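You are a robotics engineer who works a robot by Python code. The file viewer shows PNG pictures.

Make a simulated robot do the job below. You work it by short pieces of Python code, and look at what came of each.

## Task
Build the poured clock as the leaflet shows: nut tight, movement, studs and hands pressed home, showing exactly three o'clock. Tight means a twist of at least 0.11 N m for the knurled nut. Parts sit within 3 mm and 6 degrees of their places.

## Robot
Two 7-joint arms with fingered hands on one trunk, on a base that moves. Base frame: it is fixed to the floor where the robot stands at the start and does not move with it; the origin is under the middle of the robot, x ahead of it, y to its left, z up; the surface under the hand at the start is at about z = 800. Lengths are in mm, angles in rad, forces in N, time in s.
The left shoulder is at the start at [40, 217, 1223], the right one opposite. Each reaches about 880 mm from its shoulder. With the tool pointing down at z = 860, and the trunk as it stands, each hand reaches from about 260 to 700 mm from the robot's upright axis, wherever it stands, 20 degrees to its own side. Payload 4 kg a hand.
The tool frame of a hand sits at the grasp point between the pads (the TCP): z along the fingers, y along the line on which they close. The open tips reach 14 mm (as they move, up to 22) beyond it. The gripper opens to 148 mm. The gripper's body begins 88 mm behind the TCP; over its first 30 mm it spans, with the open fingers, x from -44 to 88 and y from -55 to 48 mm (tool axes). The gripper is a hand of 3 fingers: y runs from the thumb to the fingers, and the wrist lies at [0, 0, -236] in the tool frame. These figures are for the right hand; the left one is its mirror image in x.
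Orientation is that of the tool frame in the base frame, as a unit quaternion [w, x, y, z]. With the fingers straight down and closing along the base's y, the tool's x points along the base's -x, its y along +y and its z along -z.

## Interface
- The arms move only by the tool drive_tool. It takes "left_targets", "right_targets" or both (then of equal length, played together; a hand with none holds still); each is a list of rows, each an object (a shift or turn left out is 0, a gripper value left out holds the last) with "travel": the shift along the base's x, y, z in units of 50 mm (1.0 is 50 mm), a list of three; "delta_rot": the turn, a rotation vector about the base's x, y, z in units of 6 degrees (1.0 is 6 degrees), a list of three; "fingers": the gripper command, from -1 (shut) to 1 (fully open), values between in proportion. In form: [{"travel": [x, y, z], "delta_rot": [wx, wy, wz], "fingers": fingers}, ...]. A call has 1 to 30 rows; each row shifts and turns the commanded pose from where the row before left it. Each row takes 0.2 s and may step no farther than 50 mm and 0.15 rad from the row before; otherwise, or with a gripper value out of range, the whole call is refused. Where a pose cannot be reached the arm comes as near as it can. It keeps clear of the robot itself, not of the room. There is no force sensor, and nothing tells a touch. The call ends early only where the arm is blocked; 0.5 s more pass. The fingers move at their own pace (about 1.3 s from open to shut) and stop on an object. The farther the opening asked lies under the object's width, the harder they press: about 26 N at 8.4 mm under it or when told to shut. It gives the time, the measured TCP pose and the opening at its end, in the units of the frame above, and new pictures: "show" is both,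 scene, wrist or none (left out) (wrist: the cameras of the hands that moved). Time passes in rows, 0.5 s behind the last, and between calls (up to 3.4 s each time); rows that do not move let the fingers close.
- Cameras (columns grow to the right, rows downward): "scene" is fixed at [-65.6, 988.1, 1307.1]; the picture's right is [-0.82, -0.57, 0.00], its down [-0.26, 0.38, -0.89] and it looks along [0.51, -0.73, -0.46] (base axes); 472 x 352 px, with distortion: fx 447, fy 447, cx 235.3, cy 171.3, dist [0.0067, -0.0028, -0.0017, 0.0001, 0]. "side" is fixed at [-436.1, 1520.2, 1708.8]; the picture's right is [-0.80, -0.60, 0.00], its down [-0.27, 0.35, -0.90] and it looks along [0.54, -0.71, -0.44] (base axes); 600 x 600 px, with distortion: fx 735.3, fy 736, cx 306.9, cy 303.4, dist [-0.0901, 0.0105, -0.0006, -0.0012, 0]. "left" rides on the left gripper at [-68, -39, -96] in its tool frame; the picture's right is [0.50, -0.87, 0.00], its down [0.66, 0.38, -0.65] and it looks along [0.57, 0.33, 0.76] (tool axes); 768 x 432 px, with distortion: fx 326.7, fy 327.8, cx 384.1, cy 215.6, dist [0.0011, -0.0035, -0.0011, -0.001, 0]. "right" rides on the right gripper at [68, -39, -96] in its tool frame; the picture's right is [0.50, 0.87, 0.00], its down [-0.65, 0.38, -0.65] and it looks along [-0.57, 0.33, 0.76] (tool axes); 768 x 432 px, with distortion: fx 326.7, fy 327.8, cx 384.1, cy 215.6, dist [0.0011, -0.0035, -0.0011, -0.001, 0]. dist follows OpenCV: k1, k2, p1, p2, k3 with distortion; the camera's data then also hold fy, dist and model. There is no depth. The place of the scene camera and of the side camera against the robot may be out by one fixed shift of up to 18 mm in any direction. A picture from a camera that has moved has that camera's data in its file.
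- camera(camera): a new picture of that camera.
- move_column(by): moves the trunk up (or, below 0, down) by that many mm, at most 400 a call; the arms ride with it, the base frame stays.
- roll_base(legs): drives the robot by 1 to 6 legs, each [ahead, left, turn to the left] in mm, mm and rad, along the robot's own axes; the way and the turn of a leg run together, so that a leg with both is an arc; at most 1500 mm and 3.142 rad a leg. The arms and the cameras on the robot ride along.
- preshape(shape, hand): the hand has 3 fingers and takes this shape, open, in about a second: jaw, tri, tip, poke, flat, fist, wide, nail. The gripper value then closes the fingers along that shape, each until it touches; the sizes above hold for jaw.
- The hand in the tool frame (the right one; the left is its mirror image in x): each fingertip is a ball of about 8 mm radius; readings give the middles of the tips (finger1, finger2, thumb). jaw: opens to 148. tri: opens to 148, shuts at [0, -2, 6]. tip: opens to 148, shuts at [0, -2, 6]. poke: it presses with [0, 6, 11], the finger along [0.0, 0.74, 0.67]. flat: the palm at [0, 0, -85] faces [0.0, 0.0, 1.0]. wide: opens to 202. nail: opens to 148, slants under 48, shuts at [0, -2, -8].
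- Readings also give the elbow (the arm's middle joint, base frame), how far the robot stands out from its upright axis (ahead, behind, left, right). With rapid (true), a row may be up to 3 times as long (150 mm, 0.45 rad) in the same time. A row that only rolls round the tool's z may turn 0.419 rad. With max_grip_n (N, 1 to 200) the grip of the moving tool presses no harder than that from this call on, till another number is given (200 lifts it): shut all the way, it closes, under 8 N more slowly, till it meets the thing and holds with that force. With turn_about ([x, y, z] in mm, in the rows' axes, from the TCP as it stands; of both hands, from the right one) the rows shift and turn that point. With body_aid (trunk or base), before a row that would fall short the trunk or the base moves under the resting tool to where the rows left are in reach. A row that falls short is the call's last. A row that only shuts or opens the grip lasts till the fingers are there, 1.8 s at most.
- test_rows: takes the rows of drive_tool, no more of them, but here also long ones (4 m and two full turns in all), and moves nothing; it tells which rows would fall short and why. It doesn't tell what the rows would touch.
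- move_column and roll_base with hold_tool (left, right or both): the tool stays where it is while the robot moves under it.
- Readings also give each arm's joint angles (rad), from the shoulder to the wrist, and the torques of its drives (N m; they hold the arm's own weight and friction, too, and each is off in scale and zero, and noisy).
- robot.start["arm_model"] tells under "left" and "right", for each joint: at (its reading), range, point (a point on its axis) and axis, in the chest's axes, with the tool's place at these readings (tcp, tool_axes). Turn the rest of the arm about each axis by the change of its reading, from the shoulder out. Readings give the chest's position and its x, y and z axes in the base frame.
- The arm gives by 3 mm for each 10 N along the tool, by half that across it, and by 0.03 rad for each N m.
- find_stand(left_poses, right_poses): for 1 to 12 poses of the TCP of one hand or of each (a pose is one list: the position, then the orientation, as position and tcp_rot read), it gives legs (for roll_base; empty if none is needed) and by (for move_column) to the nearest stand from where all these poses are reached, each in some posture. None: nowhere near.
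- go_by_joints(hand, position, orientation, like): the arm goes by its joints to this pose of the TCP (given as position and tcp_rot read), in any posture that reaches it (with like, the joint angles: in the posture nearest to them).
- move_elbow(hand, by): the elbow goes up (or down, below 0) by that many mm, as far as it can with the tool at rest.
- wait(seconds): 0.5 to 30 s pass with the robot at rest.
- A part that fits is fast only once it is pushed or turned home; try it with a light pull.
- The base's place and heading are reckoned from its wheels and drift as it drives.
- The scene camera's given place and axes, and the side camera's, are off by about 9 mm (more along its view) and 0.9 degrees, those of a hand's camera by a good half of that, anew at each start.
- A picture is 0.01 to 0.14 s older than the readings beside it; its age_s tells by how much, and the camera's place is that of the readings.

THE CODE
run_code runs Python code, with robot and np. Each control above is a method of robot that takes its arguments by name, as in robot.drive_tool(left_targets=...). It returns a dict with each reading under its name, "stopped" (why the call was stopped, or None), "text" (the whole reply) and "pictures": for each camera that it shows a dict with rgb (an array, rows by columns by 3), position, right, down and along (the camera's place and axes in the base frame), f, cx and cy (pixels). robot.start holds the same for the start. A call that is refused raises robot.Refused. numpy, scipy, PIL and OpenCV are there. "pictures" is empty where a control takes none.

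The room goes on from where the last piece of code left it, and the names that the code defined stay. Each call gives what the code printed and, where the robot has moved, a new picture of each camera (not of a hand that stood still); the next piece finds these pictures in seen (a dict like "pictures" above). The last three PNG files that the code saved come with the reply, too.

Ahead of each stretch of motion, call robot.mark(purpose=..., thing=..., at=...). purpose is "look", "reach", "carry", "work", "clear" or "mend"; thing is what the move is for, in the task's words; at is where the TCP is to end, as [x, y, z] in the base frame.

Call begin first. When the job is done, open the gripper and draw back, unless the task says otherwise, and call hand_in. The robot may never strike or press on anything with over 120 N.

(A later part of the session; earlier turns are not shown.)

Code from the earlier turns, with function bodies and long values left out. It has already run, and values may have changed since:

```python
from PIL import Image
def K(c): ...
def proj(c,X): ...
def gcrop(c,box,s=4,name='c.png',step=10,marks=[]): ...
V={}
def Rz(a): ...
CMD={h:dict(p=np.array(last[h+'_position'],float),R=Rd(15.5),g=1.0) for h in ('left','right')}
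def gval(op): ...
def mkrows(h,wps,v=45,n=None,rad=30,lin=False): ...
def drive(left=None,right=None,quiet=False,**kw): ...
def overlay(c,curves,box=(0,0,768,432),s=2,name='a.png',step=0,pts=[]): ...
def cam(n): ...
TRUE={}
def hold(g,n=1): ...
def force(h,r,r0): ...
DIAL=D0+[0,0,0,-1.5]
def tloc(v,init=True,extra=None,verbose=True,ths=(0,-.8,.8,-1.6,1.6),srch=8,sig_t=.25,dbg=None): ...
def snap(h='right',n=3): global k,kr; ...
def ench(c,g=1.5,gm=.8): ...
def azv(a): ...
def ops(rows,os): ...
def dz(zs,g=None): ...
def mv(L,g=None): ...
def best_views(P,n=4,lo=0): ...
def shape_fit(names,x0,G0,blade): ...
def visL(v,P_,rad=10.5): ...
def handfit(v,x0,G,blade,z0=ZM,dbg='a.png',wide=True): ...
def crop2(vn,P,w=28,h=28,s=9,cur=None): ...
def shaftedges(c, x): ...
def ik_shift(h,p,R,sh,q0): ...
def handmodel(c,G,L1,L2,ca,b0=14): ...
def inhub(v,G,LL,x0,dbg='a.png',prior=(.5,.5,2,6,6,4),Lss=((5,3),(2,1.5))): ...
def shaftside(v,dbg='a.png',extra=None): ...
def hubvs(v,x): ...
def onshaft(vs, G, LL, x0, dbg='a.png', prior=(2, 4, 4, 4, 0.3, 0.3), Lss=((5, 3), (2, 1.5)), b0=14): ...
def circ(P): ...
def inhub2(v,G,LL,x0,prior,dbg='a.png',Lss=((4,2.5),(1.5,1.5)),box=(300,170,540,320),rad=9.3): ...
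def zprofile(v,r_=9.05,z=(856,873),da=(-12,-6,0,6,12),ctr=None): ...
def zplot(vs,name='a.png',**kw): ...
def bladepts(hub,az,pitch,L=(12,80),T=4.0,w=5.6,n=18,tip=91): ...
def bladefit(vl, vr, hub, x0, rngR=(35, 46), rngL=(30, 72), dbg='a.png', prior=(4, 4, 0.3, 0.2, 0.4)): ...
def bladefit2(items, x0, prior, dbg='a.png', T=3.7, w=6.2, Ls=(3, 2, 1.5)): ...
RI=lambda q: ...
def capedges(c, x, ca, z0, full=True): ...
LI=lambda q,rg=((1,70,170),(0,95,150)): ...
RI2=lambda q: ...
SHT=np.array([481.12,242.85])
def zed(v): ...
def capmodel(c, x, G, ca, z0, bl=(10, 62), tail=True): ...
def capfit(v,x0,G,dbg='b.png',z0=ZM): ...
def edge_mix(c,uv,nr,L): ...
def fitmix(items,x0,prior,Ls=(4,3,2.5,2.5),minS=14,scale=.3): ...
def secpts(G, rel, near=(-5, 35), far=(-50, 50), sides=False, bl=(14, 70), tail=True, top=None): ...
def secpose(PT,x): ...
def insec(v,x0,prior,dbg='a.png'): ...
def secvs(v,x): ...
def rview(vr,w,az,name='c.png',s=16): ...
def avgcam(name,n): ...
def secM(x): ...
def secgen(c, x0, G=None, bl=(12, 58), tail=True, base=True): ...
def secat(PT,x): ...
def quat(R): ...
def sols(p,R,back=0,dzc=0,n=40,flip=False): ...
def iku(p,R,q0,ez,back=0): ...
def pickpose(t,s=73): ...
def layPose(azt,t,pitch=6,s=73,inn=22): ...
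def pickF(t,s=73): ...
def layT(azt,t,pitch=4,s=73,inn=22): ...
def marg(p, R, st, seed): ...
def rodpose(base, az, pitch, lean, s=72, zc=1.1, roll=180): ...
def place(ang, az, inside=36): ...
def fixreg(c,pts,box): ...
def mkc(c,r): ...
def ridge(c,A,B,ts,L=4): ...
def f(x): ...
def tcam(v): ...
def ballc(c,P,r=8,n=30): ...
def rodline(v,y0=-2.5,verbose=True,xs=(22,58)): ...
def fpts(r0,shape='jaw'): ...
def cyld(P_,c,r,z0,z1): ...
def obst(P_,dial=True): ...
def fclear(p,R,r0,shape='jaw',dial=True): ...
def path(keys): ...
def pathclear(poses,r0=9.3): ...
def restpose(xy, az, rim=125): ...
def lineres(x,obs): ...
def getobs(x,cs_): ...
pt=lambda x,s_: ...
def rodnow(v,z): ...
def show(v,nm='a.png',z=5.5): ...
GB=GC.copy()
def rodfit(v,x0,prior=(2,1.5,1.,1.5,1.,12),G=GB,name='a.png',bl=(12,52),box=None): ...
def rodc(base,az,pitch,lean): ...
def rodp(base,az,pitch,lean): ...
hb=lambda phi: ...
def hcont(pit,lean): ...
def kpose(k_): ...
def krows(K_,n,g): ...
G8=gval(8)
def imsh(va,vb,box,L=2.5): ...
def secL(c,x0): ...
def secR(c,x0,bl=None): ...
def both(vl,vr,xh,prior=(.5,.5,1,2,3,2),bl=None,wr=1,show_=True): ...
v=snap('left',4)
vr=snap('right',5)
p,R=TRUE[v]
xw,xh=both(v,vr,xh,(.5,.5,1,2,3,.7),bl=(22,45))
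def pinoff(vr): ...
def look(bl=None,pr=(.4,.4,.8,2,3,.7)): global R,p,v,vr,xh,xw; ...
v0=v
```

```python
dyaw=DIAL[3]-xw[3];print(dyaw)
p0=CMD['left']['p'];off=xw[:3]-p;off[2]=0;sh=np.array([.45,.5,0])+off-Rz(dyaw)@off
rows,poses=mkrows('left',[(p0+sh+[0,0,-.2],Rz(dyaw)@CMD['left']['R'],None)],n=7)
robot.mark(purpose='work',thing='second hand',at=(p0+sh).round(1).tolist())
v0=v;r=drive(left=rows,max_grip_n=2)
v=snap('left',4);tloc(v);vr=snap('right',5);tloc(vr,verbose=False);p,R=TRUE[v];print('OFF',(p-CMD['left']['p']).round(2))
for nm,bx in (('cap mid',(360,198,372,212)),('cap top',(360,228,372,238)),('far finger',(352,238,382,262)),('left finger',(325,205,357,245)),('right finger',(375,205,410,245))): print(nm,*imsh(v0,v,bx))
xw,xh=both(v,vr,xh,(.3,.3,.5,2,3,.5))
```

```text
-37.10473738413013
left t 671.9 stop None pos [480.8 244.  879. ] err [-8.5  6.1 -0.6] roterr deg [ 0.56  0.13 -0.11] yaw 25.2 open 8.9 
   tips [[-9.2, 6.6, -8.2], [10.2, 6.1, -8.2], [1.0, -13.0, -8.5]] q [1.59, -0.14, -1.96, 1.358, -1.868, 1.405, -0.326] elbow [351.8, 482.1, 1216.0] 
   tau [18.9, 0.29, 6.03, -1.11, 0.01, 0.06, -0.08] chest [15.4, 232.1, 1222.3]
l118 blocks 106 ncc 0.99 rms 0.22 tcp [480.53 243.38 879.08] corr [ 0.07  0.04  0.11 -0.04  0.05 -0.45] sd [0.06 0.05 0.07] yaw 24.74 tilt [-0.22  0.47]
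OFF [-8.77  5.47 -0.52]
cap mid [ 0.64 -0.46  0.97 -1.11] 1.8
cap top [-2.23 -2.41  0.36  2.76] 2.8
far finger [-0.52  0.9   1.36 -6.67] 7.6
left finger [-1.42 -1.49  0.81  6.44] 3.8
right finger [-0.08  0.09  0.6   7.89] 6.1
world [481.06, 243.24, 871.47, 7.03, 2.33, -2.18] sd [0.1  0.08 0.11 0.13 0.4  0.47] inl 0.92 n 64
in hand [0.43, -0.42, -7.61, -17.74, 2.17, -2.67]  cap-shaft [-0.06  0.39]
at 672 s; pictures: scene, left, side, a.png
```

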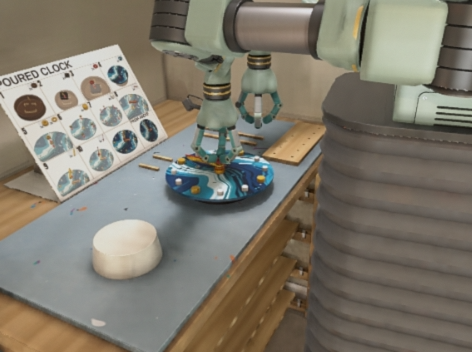

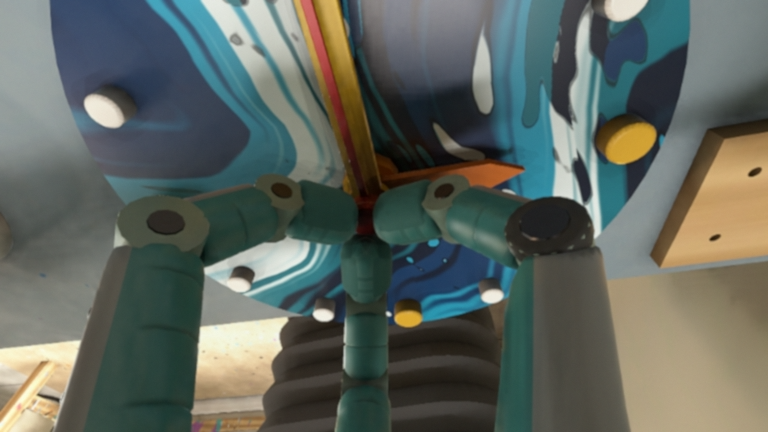

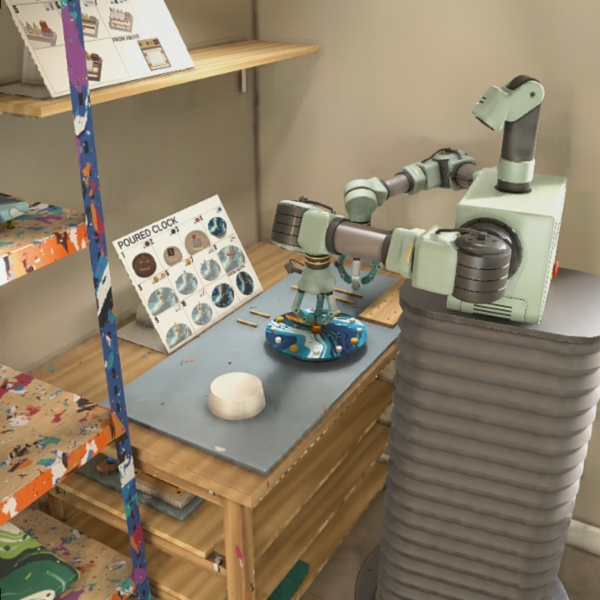

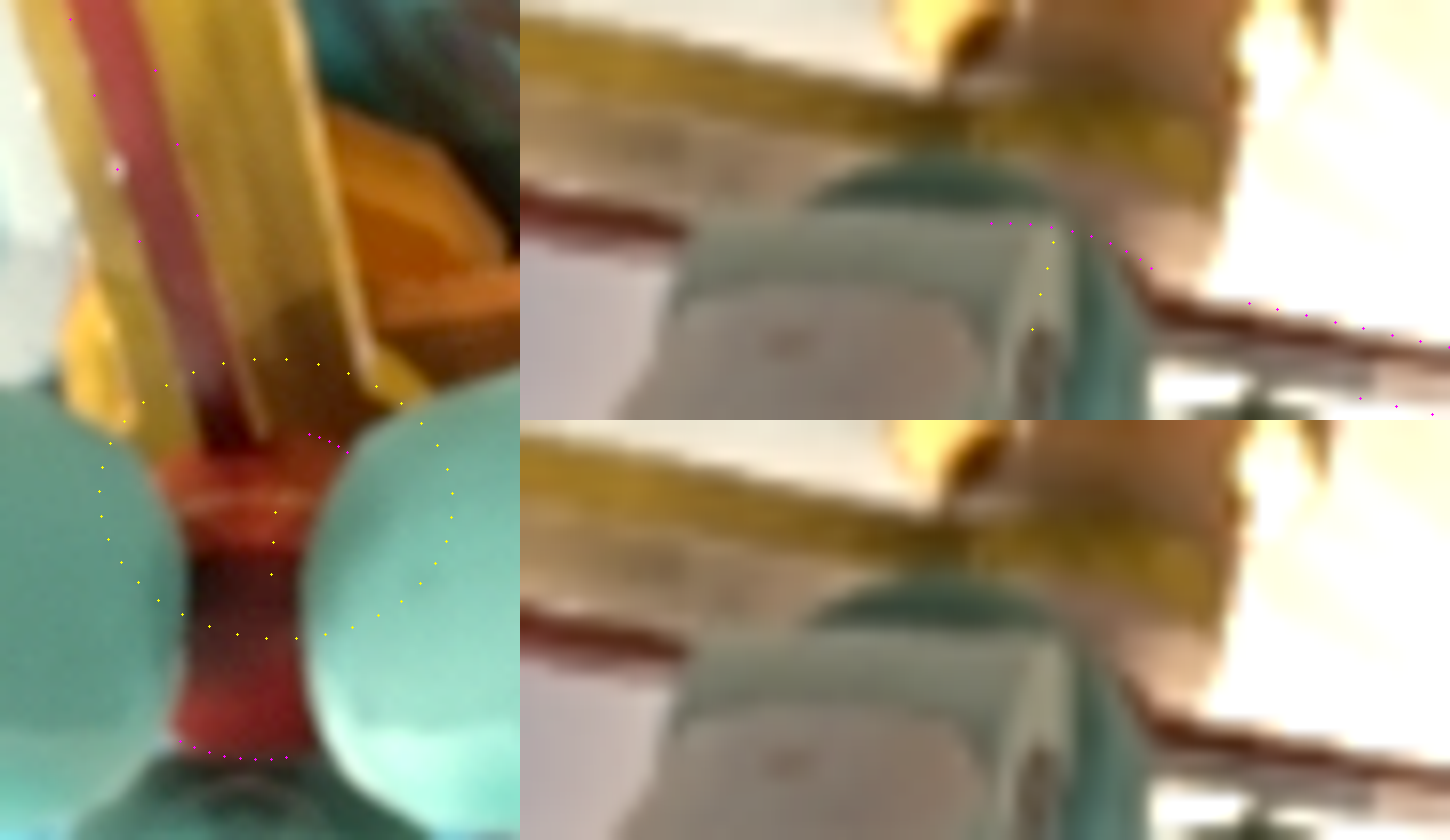

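```python
robot.mark(purpose='work',thing='second hand',at=(CMD['left']['p']+[0,-.3,5]).round(1).tolist())
rows=mv([[0,-.15,-.7],[0,-.15,-.7],[0,0,0]],G8)+ops(hold(0,3),[14,20,20])+dz([2,3,1.5],gval(20))
r=drive(left=rows,max_grip_n=2);lfree=r
v=snap('left',4);tloc(v);vr=snap('right',6);tloc(vr,verbose=False);p,R=TRUE[v];print('OFF',(p-CMD['left']['p']).round(2))
def secfree(vl,vr,x0,prior=(.4,.4,1,2,2,1),blr=(24,44),name='a.png',blL=(14,70),ringR=False):
    c=cam(vl);cr=cam(vr);PL=secgen(c,x0,G=GB,bl=blL,tail=False);PR=secR(cr,x0,blr)
    if not ringR: PR=tuple(q_[10:] for q_ in PR)
    x,inf=fitmix([(c,lambda y:secat(PL,y)),(cr,lambda y:secat(PR,y),.6)],x0,prior,Ls=(3,3,2.5,2.5),minS=9)
    print('world',x.round(2).tolist(),'vs12 %.2f'%(x[3]-DIAL[3]),'sd',inf['sd'].round(2),'inl %.2f n %d'%(inf['inl'],inf['n']),' cap-shaft',(x[:2]-SHT).round(2))
    u=proj(cr,x[:3])[0].astype(int);ul=proj(c,x[:3])[0].astype(int)
    A=overlay(ench(c,2,.8),[inf['cur'][0][0]],(ul[0]-35,ul[1]-70,ul[0]+35,ul[1]+35),8,None)
    B=overlay(ench(cr,1.3),[inf['cur'][1][0]],(u[0]-52,u[1]-20,u[0]+32,u[1]+15),12,None);C=overlay(ench(cr,1.3),[],(u[0]-52,u[1]-20,u[0]+32,u[1]+15),12,None)
    Image.fromarray(np.hstack([A,np.vstack([B,C])])).save(name);return x
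xw=secfree(v,vr,np.r_[SHT,870.7,7,1,0]);vrA=vr;vlA=v
```

```text
left t 674.7 stop None pos [482.  242.3 883.6] err [-7.3  4.7 -1.1] roterr deg [ 0.58  0.01 -0.  ] yaw 25.3 open 19.6 
   tips [[-15.9, 9.3, -8.6], [15.7, 9.1, -7.8], [-0.2, -17.7, -8.1]] q [1.6, -0.14, -1.955, 1.361, -1.862, 1.412, -0.328] elbow [353.1, 485.2, 1222.1] 
   tau [18.61, 0.92, 6.65, -0.46, 0.07, -0.03, -0.06] chest [15.4, 232.1, 1222.3]
l119 blocks 105 ncc 0.99 rms 0.28 tcp [481.2  243.09 884.52] corr [-0.32  0.51  0.4  -0.09  0.08 -0.48] sd [0.07 0.06 0.07] yaw 24.80 tilt [-0.18  0.48]
OFF [-8.11  5.48 -0.18]
world [481.05, 242.7, 871.99, 7.02, 2.5, -1.73] vs12 0.56 sd [0.09 0.08 0.07 0.11 0.16 0.97] inl 0.80 n 75  cap-shaft [-0.07 -0.15]
at 675 s; pictures: scene, left, side, a.png
```

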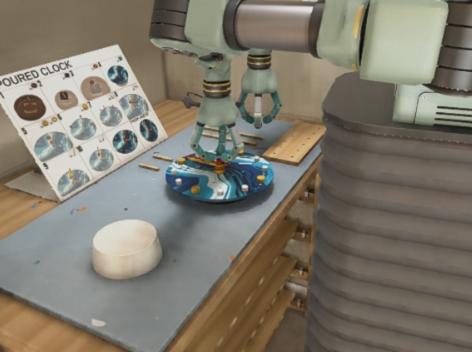

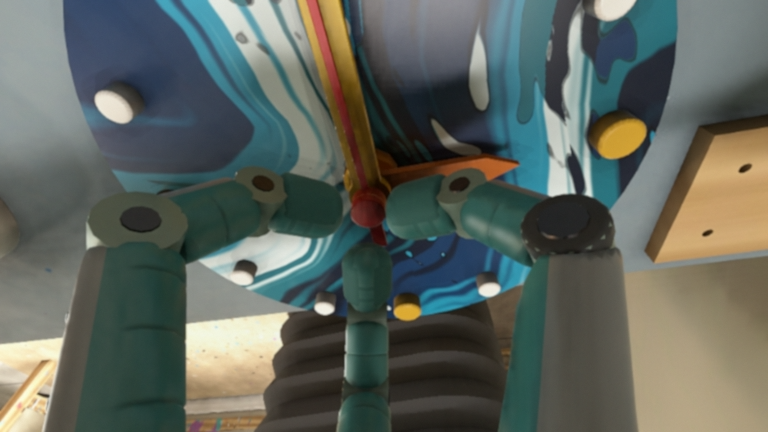

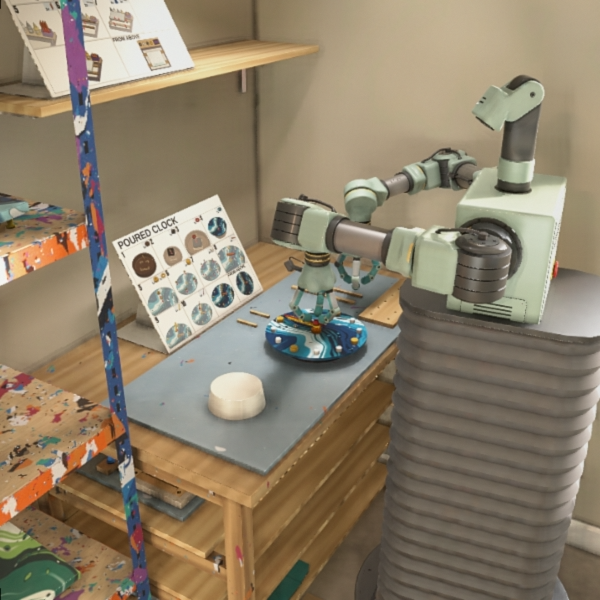

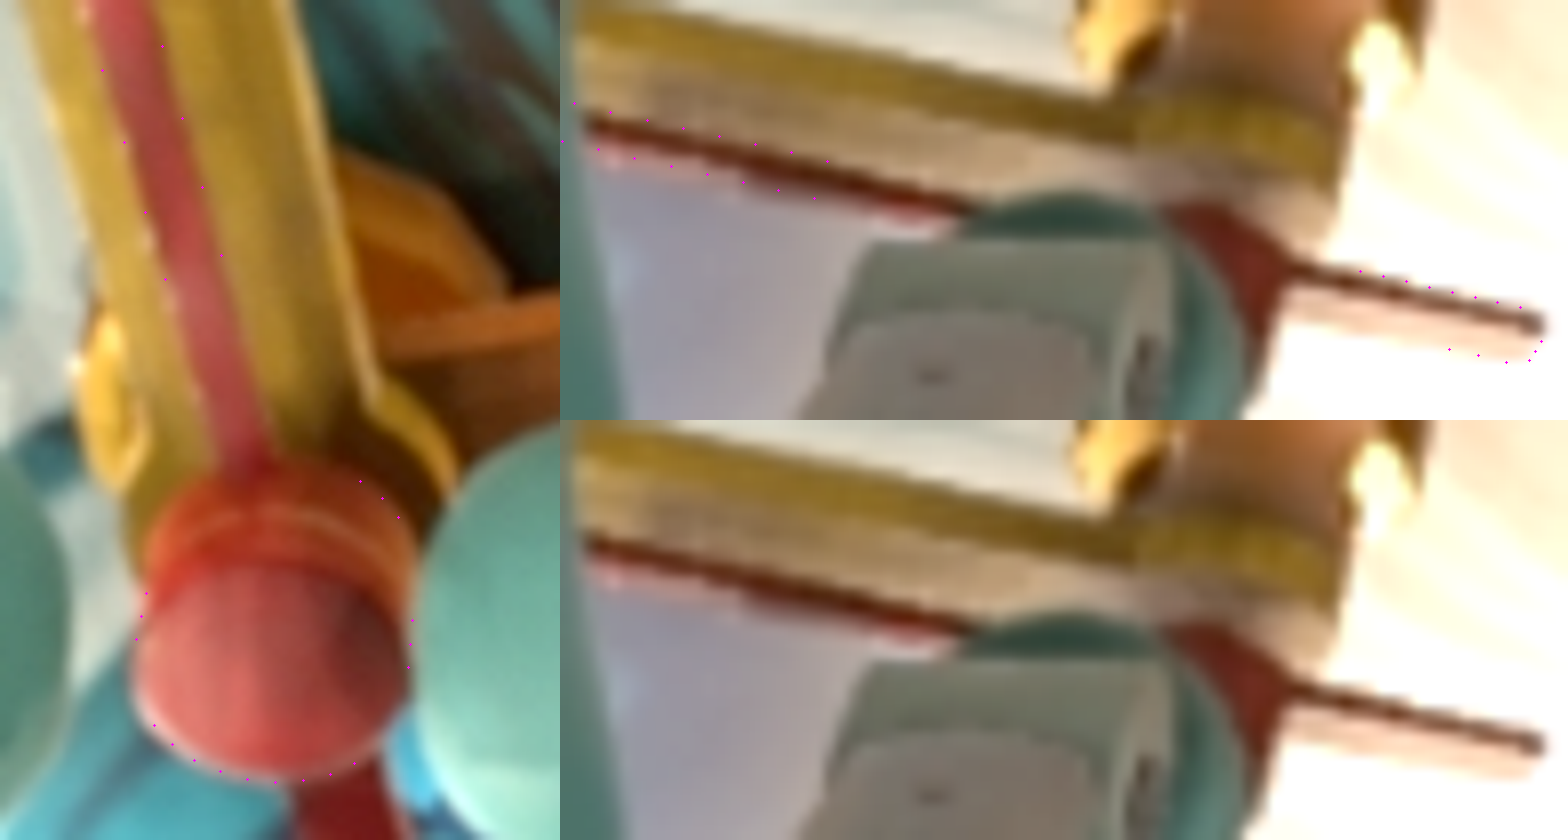

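```python
G0=gval(1)
robot.mark(purpose='work',thing='second hand',at=(CMD['left']['p']+[-.1,-.2,-9]).round(1).tolist())
r=drive(left=ops(hold(0,3),[12,4,1])+mv([[-.05,-.1,-.8],[-.05,-.1,-.8]],G0),max_grip_n=20);lfree=r
v=snap('left',3);tloc(v);vr=snap('right',6);tloc(vr,verbose=False)
def rfit(vr,x0,show_=True):
    cr=cam(vr);PR=tuple(q_[10:] for q_ in secR(cr,x0,(26,44)))
    x,inf=fitmix([(cr,lambda y:secat(PR,np.r_[x0[:2],y[0],x0[3],y[1],0]))],[x0[2],x0[4]],(2,3),Ls=(2,2,1.8,1.8),minS=9);print(vr,'base z %.2f pitch %.2f'%tuple(x),inf['sd'].round(2),'inl %.2f'%inf['inl'])
    u=proj(cr,np.r_[SHT,872])[0].astype(int)
    if show_: Image.fromarray(np.vstack([overlay(ench(cr,1.3),cu,(u[0]-52,u[1]-20,u[0]+32,u[1]+15),12,None) for cu in ([inf['cur'][0][0]],[])])).save('a.png')
    x1=x0.copy();x1[2],x1[4]=x;return x1
_=rfit(vrA,xw,False);xw=rfit(vr,xw)
```

```text
left t 677.5 stop None pos [482.4 242.9 882.3] err [-6.8  5.5 -0.8] roterr deg [ 0.45  0.1  -0.  ] yaw 25.3 open 0.0 
   tips [[-4.8, 3.1, -8.2], [5.4, 3.4, -9.0], [-0.5, -6.3, -8.1]] q [1.597, -0.14, -1.957, 1.36, -1.862, 1.41, -0.328] elbow [352.5, 482.6, 1221.2] 
   tau [17.87, 0.02, 6.32, -0.84, -0.03, -0.16, -0.04] chest [15.5, 232.2, 1222.2]
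l120 blocks 101 ncc 0.99 rms 0.24 tcp [481.01 243.21 882.76] corr [-0.62  0.31  0.33  0.05  0.05 -0.5 ] sd [0.06 0.06 0.07] yaw 24.81 tilt [-0.22  0.49]
r229 base z 871.99 pitch 2.50 [0.07 0.14] inl 0.86
r230 base z 871.95 pitch 2.62 [0.07 0.17] inl 0.72
at 678 s; pictures: scene, left, side, a.png
```

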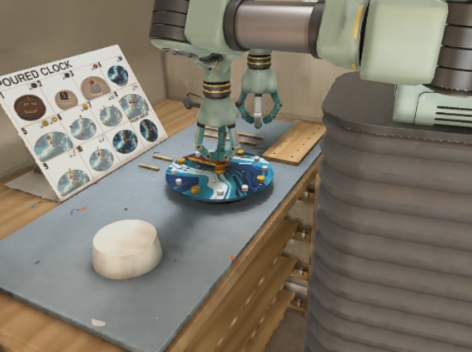

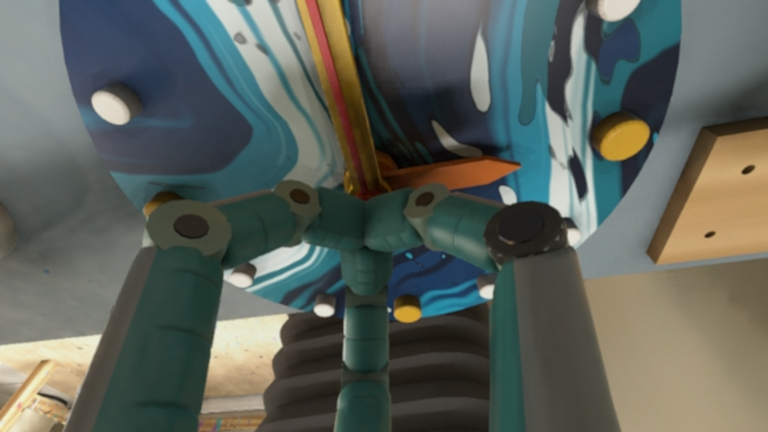

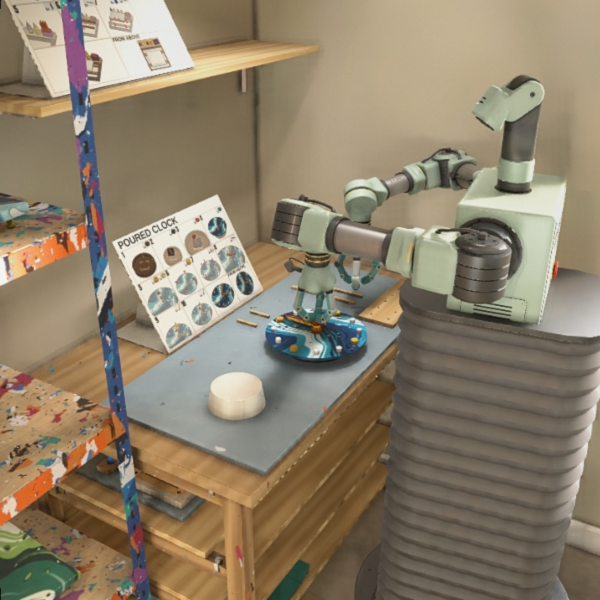

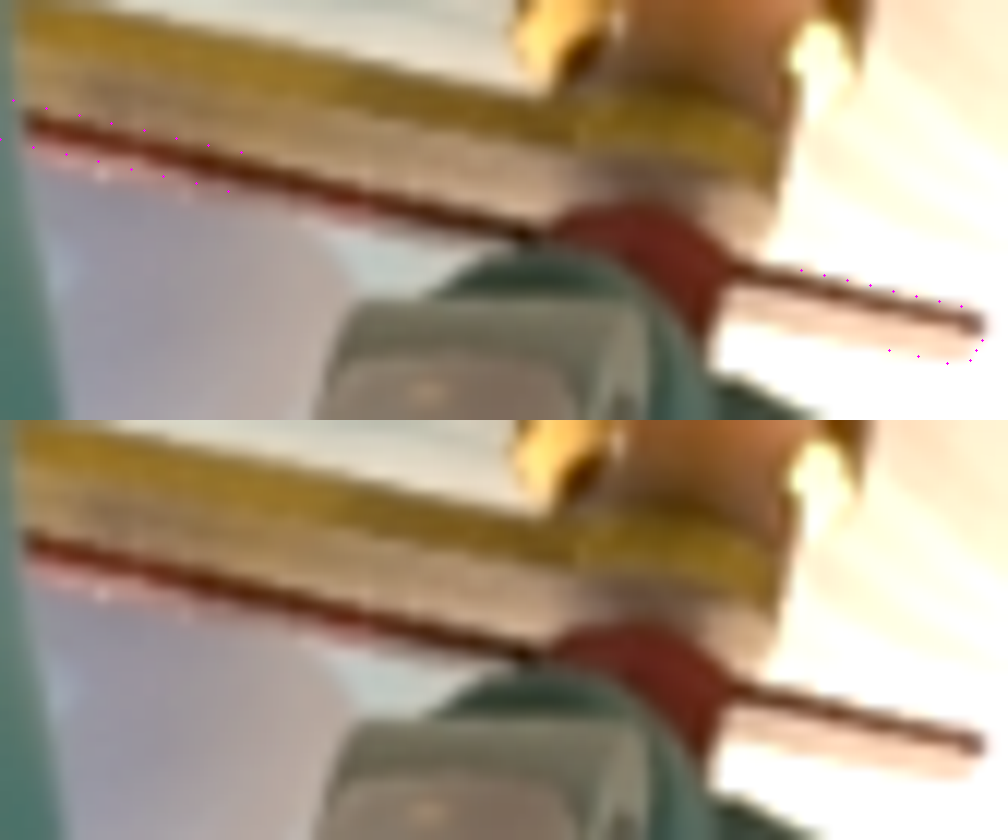

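```python
def pstep(zs,dxy=(0,0)):
    global r,v,vr,xw
    r=drive(left=mv([[dxy[0]/len(zs),dxy[1]/len(zs),z_] for z_ in zs],G0),max_grip_n=20,quiet=True);print('tips',r['left_fingertips'],'F',force('left',r,lfree))
    v=snap('left',3);tloc(v);print('OFF',(TRUE[v][0]-CMD['left']['p']).round(2));vr=snap('right',6);tloc(vr,verbose=False);xw=rfit(vr,xw)
pstep([-1.2,-1.2,-1.1,-1.])
```

```text
tips [[-4.8, 3.1, -8.2], [6.2, 3.2, -8.7], [-0.5, -6.3, -8.1]] F [ 0.7 -0.8 -4.2]
l121 blocks 102 ncc 0.99 rms 0.21 tcp [480.83 242.72 880.38] corr [-0.08  1.02 -0.04 -0.09  0.1  -0.53] sd [0.06 0.05 0.07] yaw 24.82 tilt [-0.17  0.48]
OFF [-8.37  5.31  1.78]
r231 base z 871.70 pitch 3.36 [0.09 0.19] inl 0.62
at 679 s; pictures: scene, side, a.png
```

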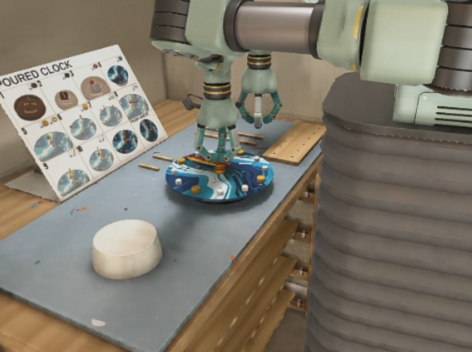

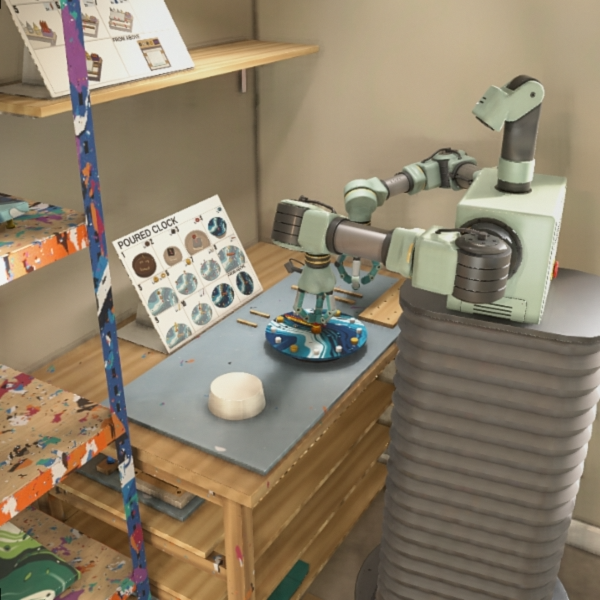

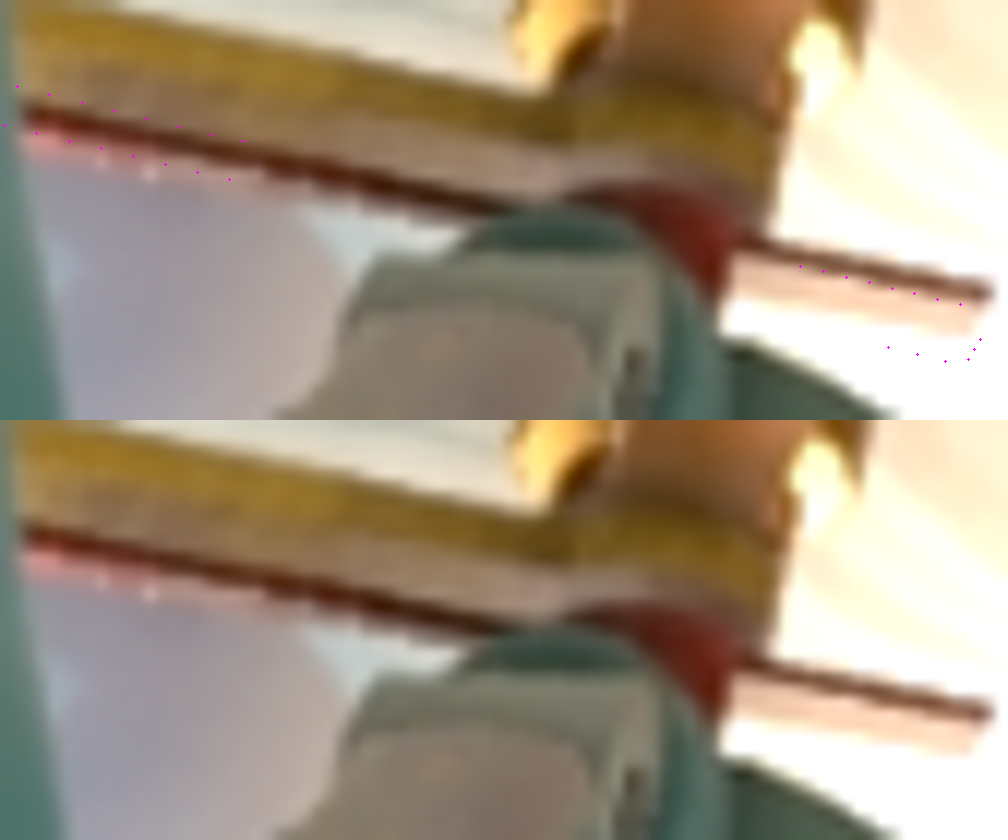

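```python
xw[2],xw[4]=870.2,1.0;xw=rfit(vr,xw,False)
pstep([-.9,-.9,-.8,0])
```

```text
r231 base z 870.47 pitch 1.34 [0.07 0.17] inl 0.72
tips [[-4.8, 3.1, -8.2], [6.2, 3.2, -8.7], [0.3, -5.4, -9.0]] F [ -0.2  -0.2 -10.2]
l122 blocks 101 ncc 0.99 rms 0.21 tcp [480.82 242.73 880.05] corr [-0.43  1.   -0.21 -0.06  0.11 -0.49] sd [0.06 0.05 0.07] yaw 24.82 tilt [-0.03  0.4 ]
OFF [-8.39  5.32  4.05]
r232 base z 870.46 pitch 1.19 [0.08 0.17] inl 0.72
at 679 s; pictures: scene, side, a.png
```

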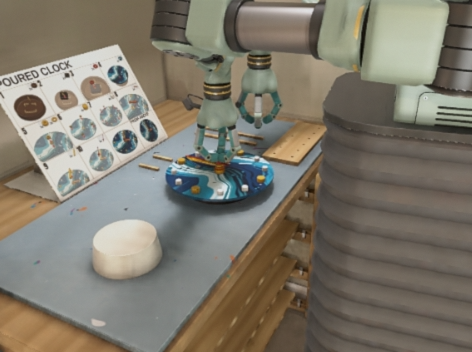

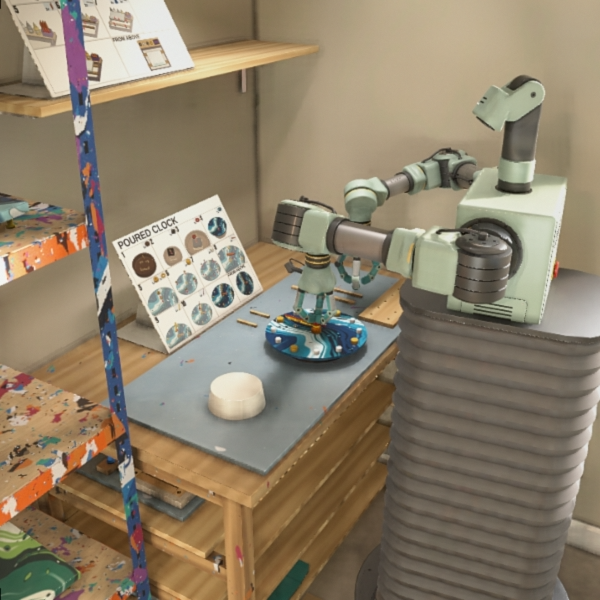

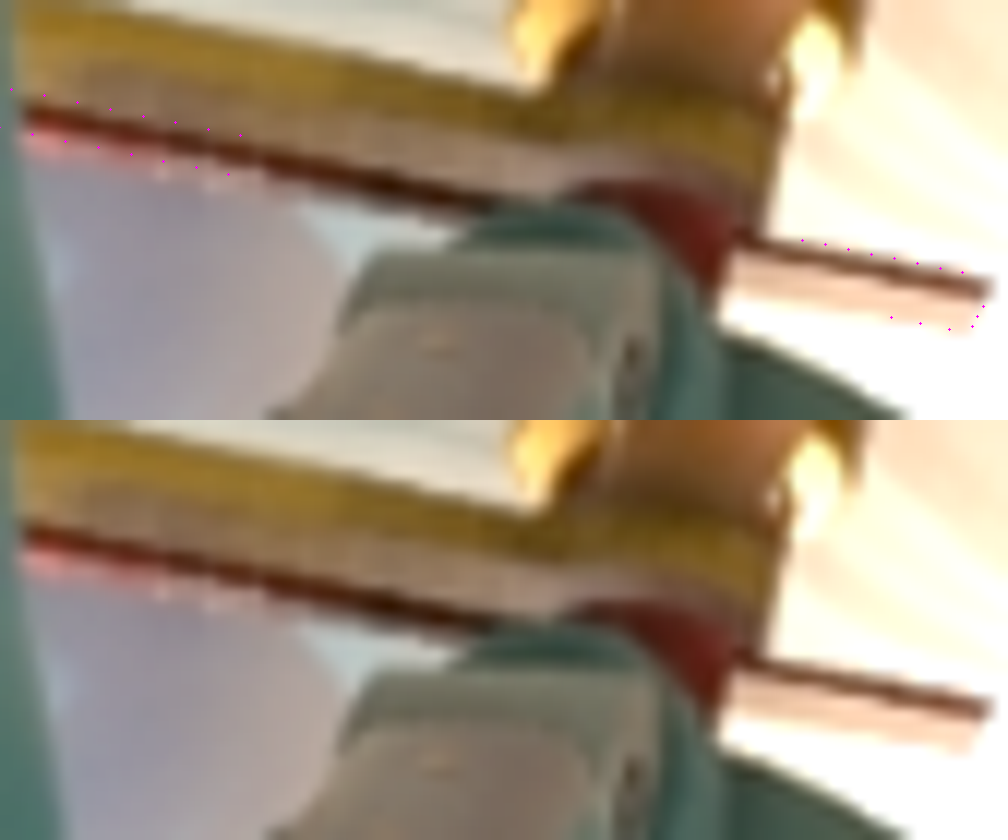

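```python
robot.mark(purpose='work',thing='second hand',at=(CMD['left']['p']+[0,0,8.5]).round(1).tolist())
r=drive(left=dz([1.5,2,2,1.8,1.2],G0)+ops(hold(0,2),[14,21]),max_grip_n=20)
v=snap('left',4);tloc(v);vr=snap('right',8);tloc(vr,verbose=False);p,R=TRUE[v];print('OFF',(p-CMD['left']['p']).round(2))
xw=rfit(vr,xw,False);xw=secfree(v,vr,xw);vrB=vr;vlB=v
```

```text
left t 681.8 stop None pos [481.1 241.8 883.7] err [-8.1  4.4 -0.8] roterr deg [ 0.45  0.1  -0.  ] yaw 25.3 open 20.6 
   tips [[-16.0, 9.3, -8.1], [15.9, 8.8, -7.7], [0.1, -18.8, -8.5]] q [1.6, -0.14, -1.957, 1.367, -1.864, 1.41, -0.323] elbow [352.6, 484.7, 1220.6] 
   tau [17.97, 0.66, 6.39, -0.64, 0.03, -0.1, -0.05] chest [14.2, 232.4, 1221.6]
l123 blocks 104 ncc 0.99 rms 0.27 tcp [479.9  243.25 883.48] corr [-0.06  1.52 -0.38  0.04  0.05 -0.52] sd [0.06 0.06 0.07] yaw 24.81 tilt [-0.2   0.47]
OFF [-9.31  5.84 -1.02]
r233 base z 870.59 pitch 0.70 [0.07 0.15] inl 0.86
world [480.82, 242.56, 870.71, 7.05, 0.67, -1.14] vs12 0.59 sd [0.09 0.07 0.08 0.1  0.16 0.82] inl 0.88 n 75  cap-shaft [-0.3  -0.29]
at 682 s; pictures: scene, left, side, a.png
```

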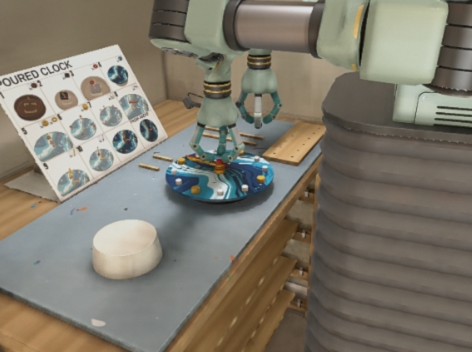

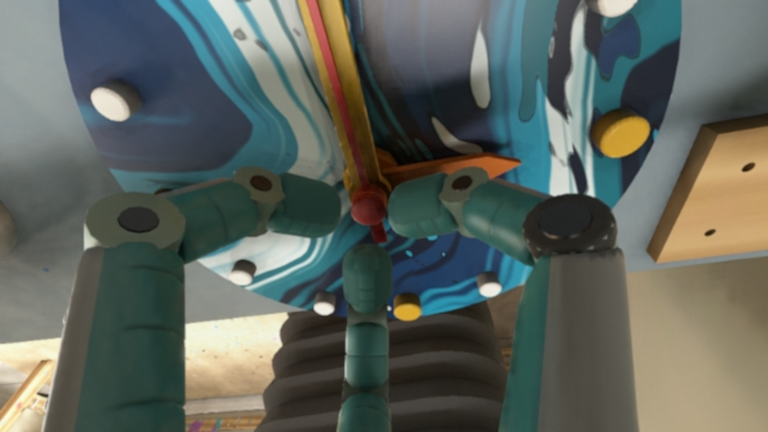

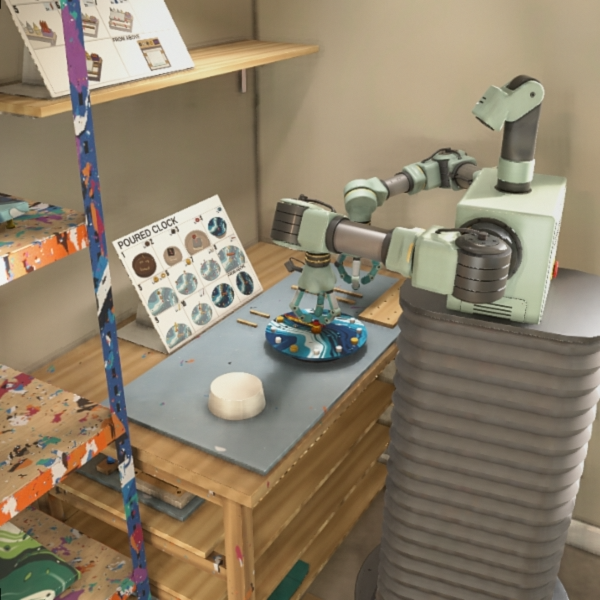

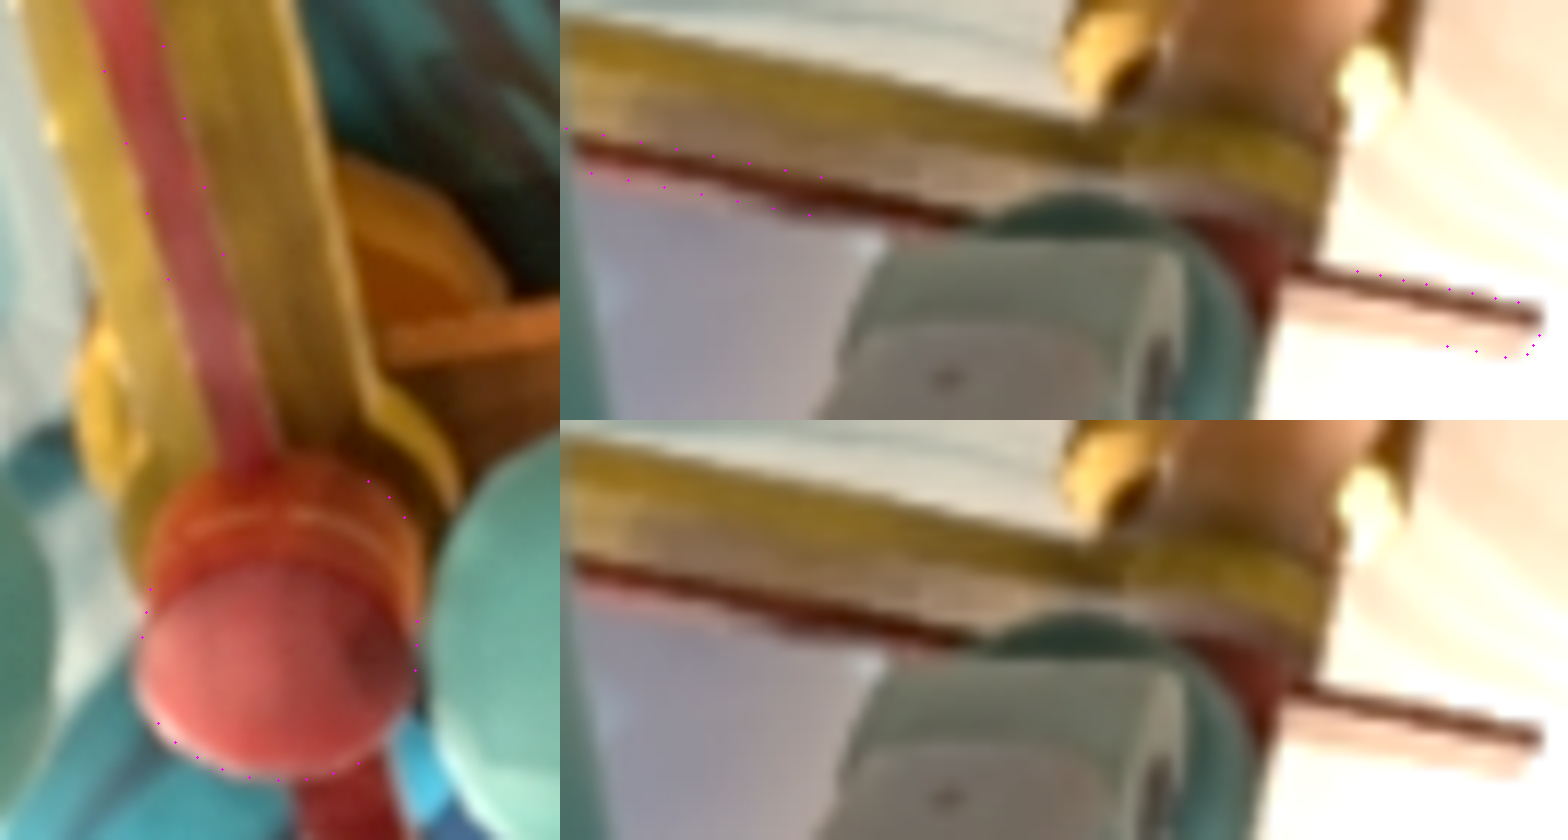

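```python
for n_ in ('r219',vrB):
    bladefit2([(n_,((-1,0),(-1,1)),(12,44),())],[-1,0,865.2,0],(.05,4,2,.2),dbg=None)
c=cam(vlB)
def outl(az,z,L,hw): return [np.r_[SHT,z]+s_*azv(az)+sg*hw*azv(az+90) for sg in (1,-1) for s_ in np.arange(14,L,4)]
overlay(ench(c,1.5),[proj(c,[np.r_[SHT,872.]+s_*azv(DIAL[3]) for s_ in range(10,90,3)]),proj(c,outl(DIAL[3],868.8,80,6.2)),proj(c,[np.r_[SHT,863.3]+s_*azv(DIAL[3]-90) for s_ in range(14,80,3)])],(260,0,700,260),3,'a.png');print()
```

```text
['r219'] vs12 -1.00 pitch -0.04 z 864.94 roll 0.0 sd [0.05 0.77 0.39 0.2 ] inl 0.62 n 24
['r233'] vs12 -1.00 pitch 0.34 z 865.64 roll 0.0 sd [0.05 0.77 0.36 0.2 ] inl 0.88 n 24
at 682 s; pictures: a.png
```

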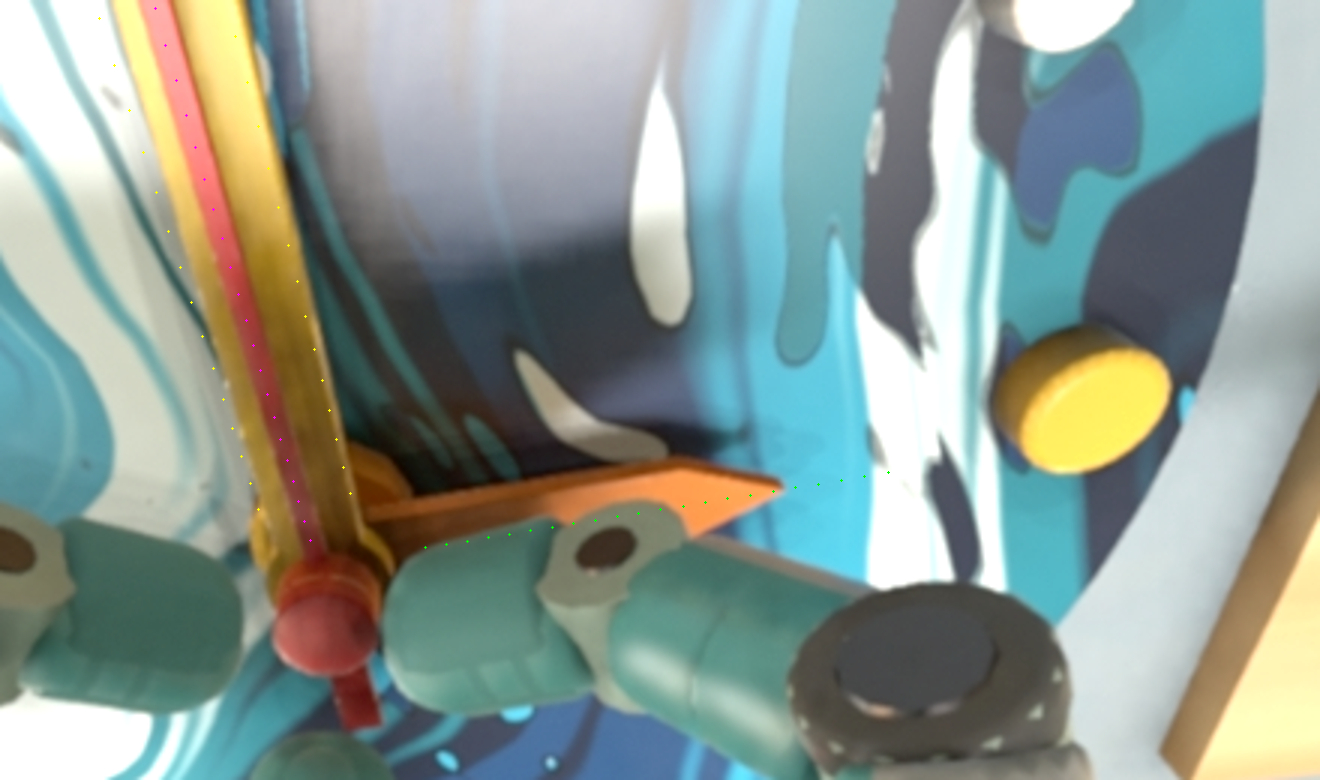

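```python
pl=CMD['left']['p'];pr_=CMD['right']['p'];GL=CMD['left']['g']
eL=np.array([575,262,995.]);eR=pr_+[-10,-30,70]
rl,_=mkrows('left',[(pl+[0,0,40],None,GL),(eL,None,1.)],n=9,rad=30);rr,_=mkrows('right',[(eR,None,1.)],n=9)
t_=robot.test_rows(left_targets=rl,right_targets=rr);print(t_['text'][:200]);assert 'every row' in t_['text']
robot.mark(purpose='clear',thing='clock',at=eL.tolist())
r=drive(left=rl,right=rr,max_grip_n=200)
v=snap('left',4);vr=snap('right',4)
Image.fromarray(ench(V[v],1.3)['rgb']).resize((1536,864),Image.BICUBIC).save('a.png');Image.fromarray(ench(V[vr],1.2)['rgb']).resize((1536,864),Image.BICUBIC).save('b.png')
gcrop(avgcam('scene',8),(0,60,340,290),4,'c.png',0);print()
```

```text
every row is in reach
left fingertips at the last pose, as now bent (base frame): [[578.0, 282.0, 1002.0], [549.0, 268.0, 1002.0], [575.0, 250.0, 1002.0]]
right fingertips at the last pose, as now ben
left t 684.8 stop None pos [567.7 267.  993.9] err [-7.3  5.  -1.1] roterr deg [ 0.58  0.01 -0.  ] yaw 25.3 open 147.3 
   tips [[-70.9, 40.8, 6.1], [71.6, 40.7, 4.3], [-0.2, -82.2, 5.3]] q [1.759, -0.206, -1.918, 0.946, -1.682, 1.639, -0.812] elbow [349.4, 459.5, 1278.3] 
   tau [19.49, 2.22, 5.29, -1.84, 0.05, -0.11, -0.05] chest [14.3, 232.2, 1221.5]
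right t 684.8 stop None pos [488.8   9.1 970.6] err [-2.2  5.6  0.9] roterr deg [-0.08  0.08 -0.24] yaw 89.8 open 147.7 
   tips [[70.9, 41.2, 6.3], [-70.9, 41.1, 5.5], [0.6, -82.4, 6.2]] q [1.539, 1.187, -1.567, 2.108, -2.215, 1.901, 0.585] elbow [350.8, -224.4, 1216.9] 
   tau [11.67, -0.07, 6.82, -0.18, 0.02, 0.01, 0.3] chest [14.3, 232.2, 1221.5]
at 685 s; pictures: scene, right, left, side, a.png, b.png, c.png
```

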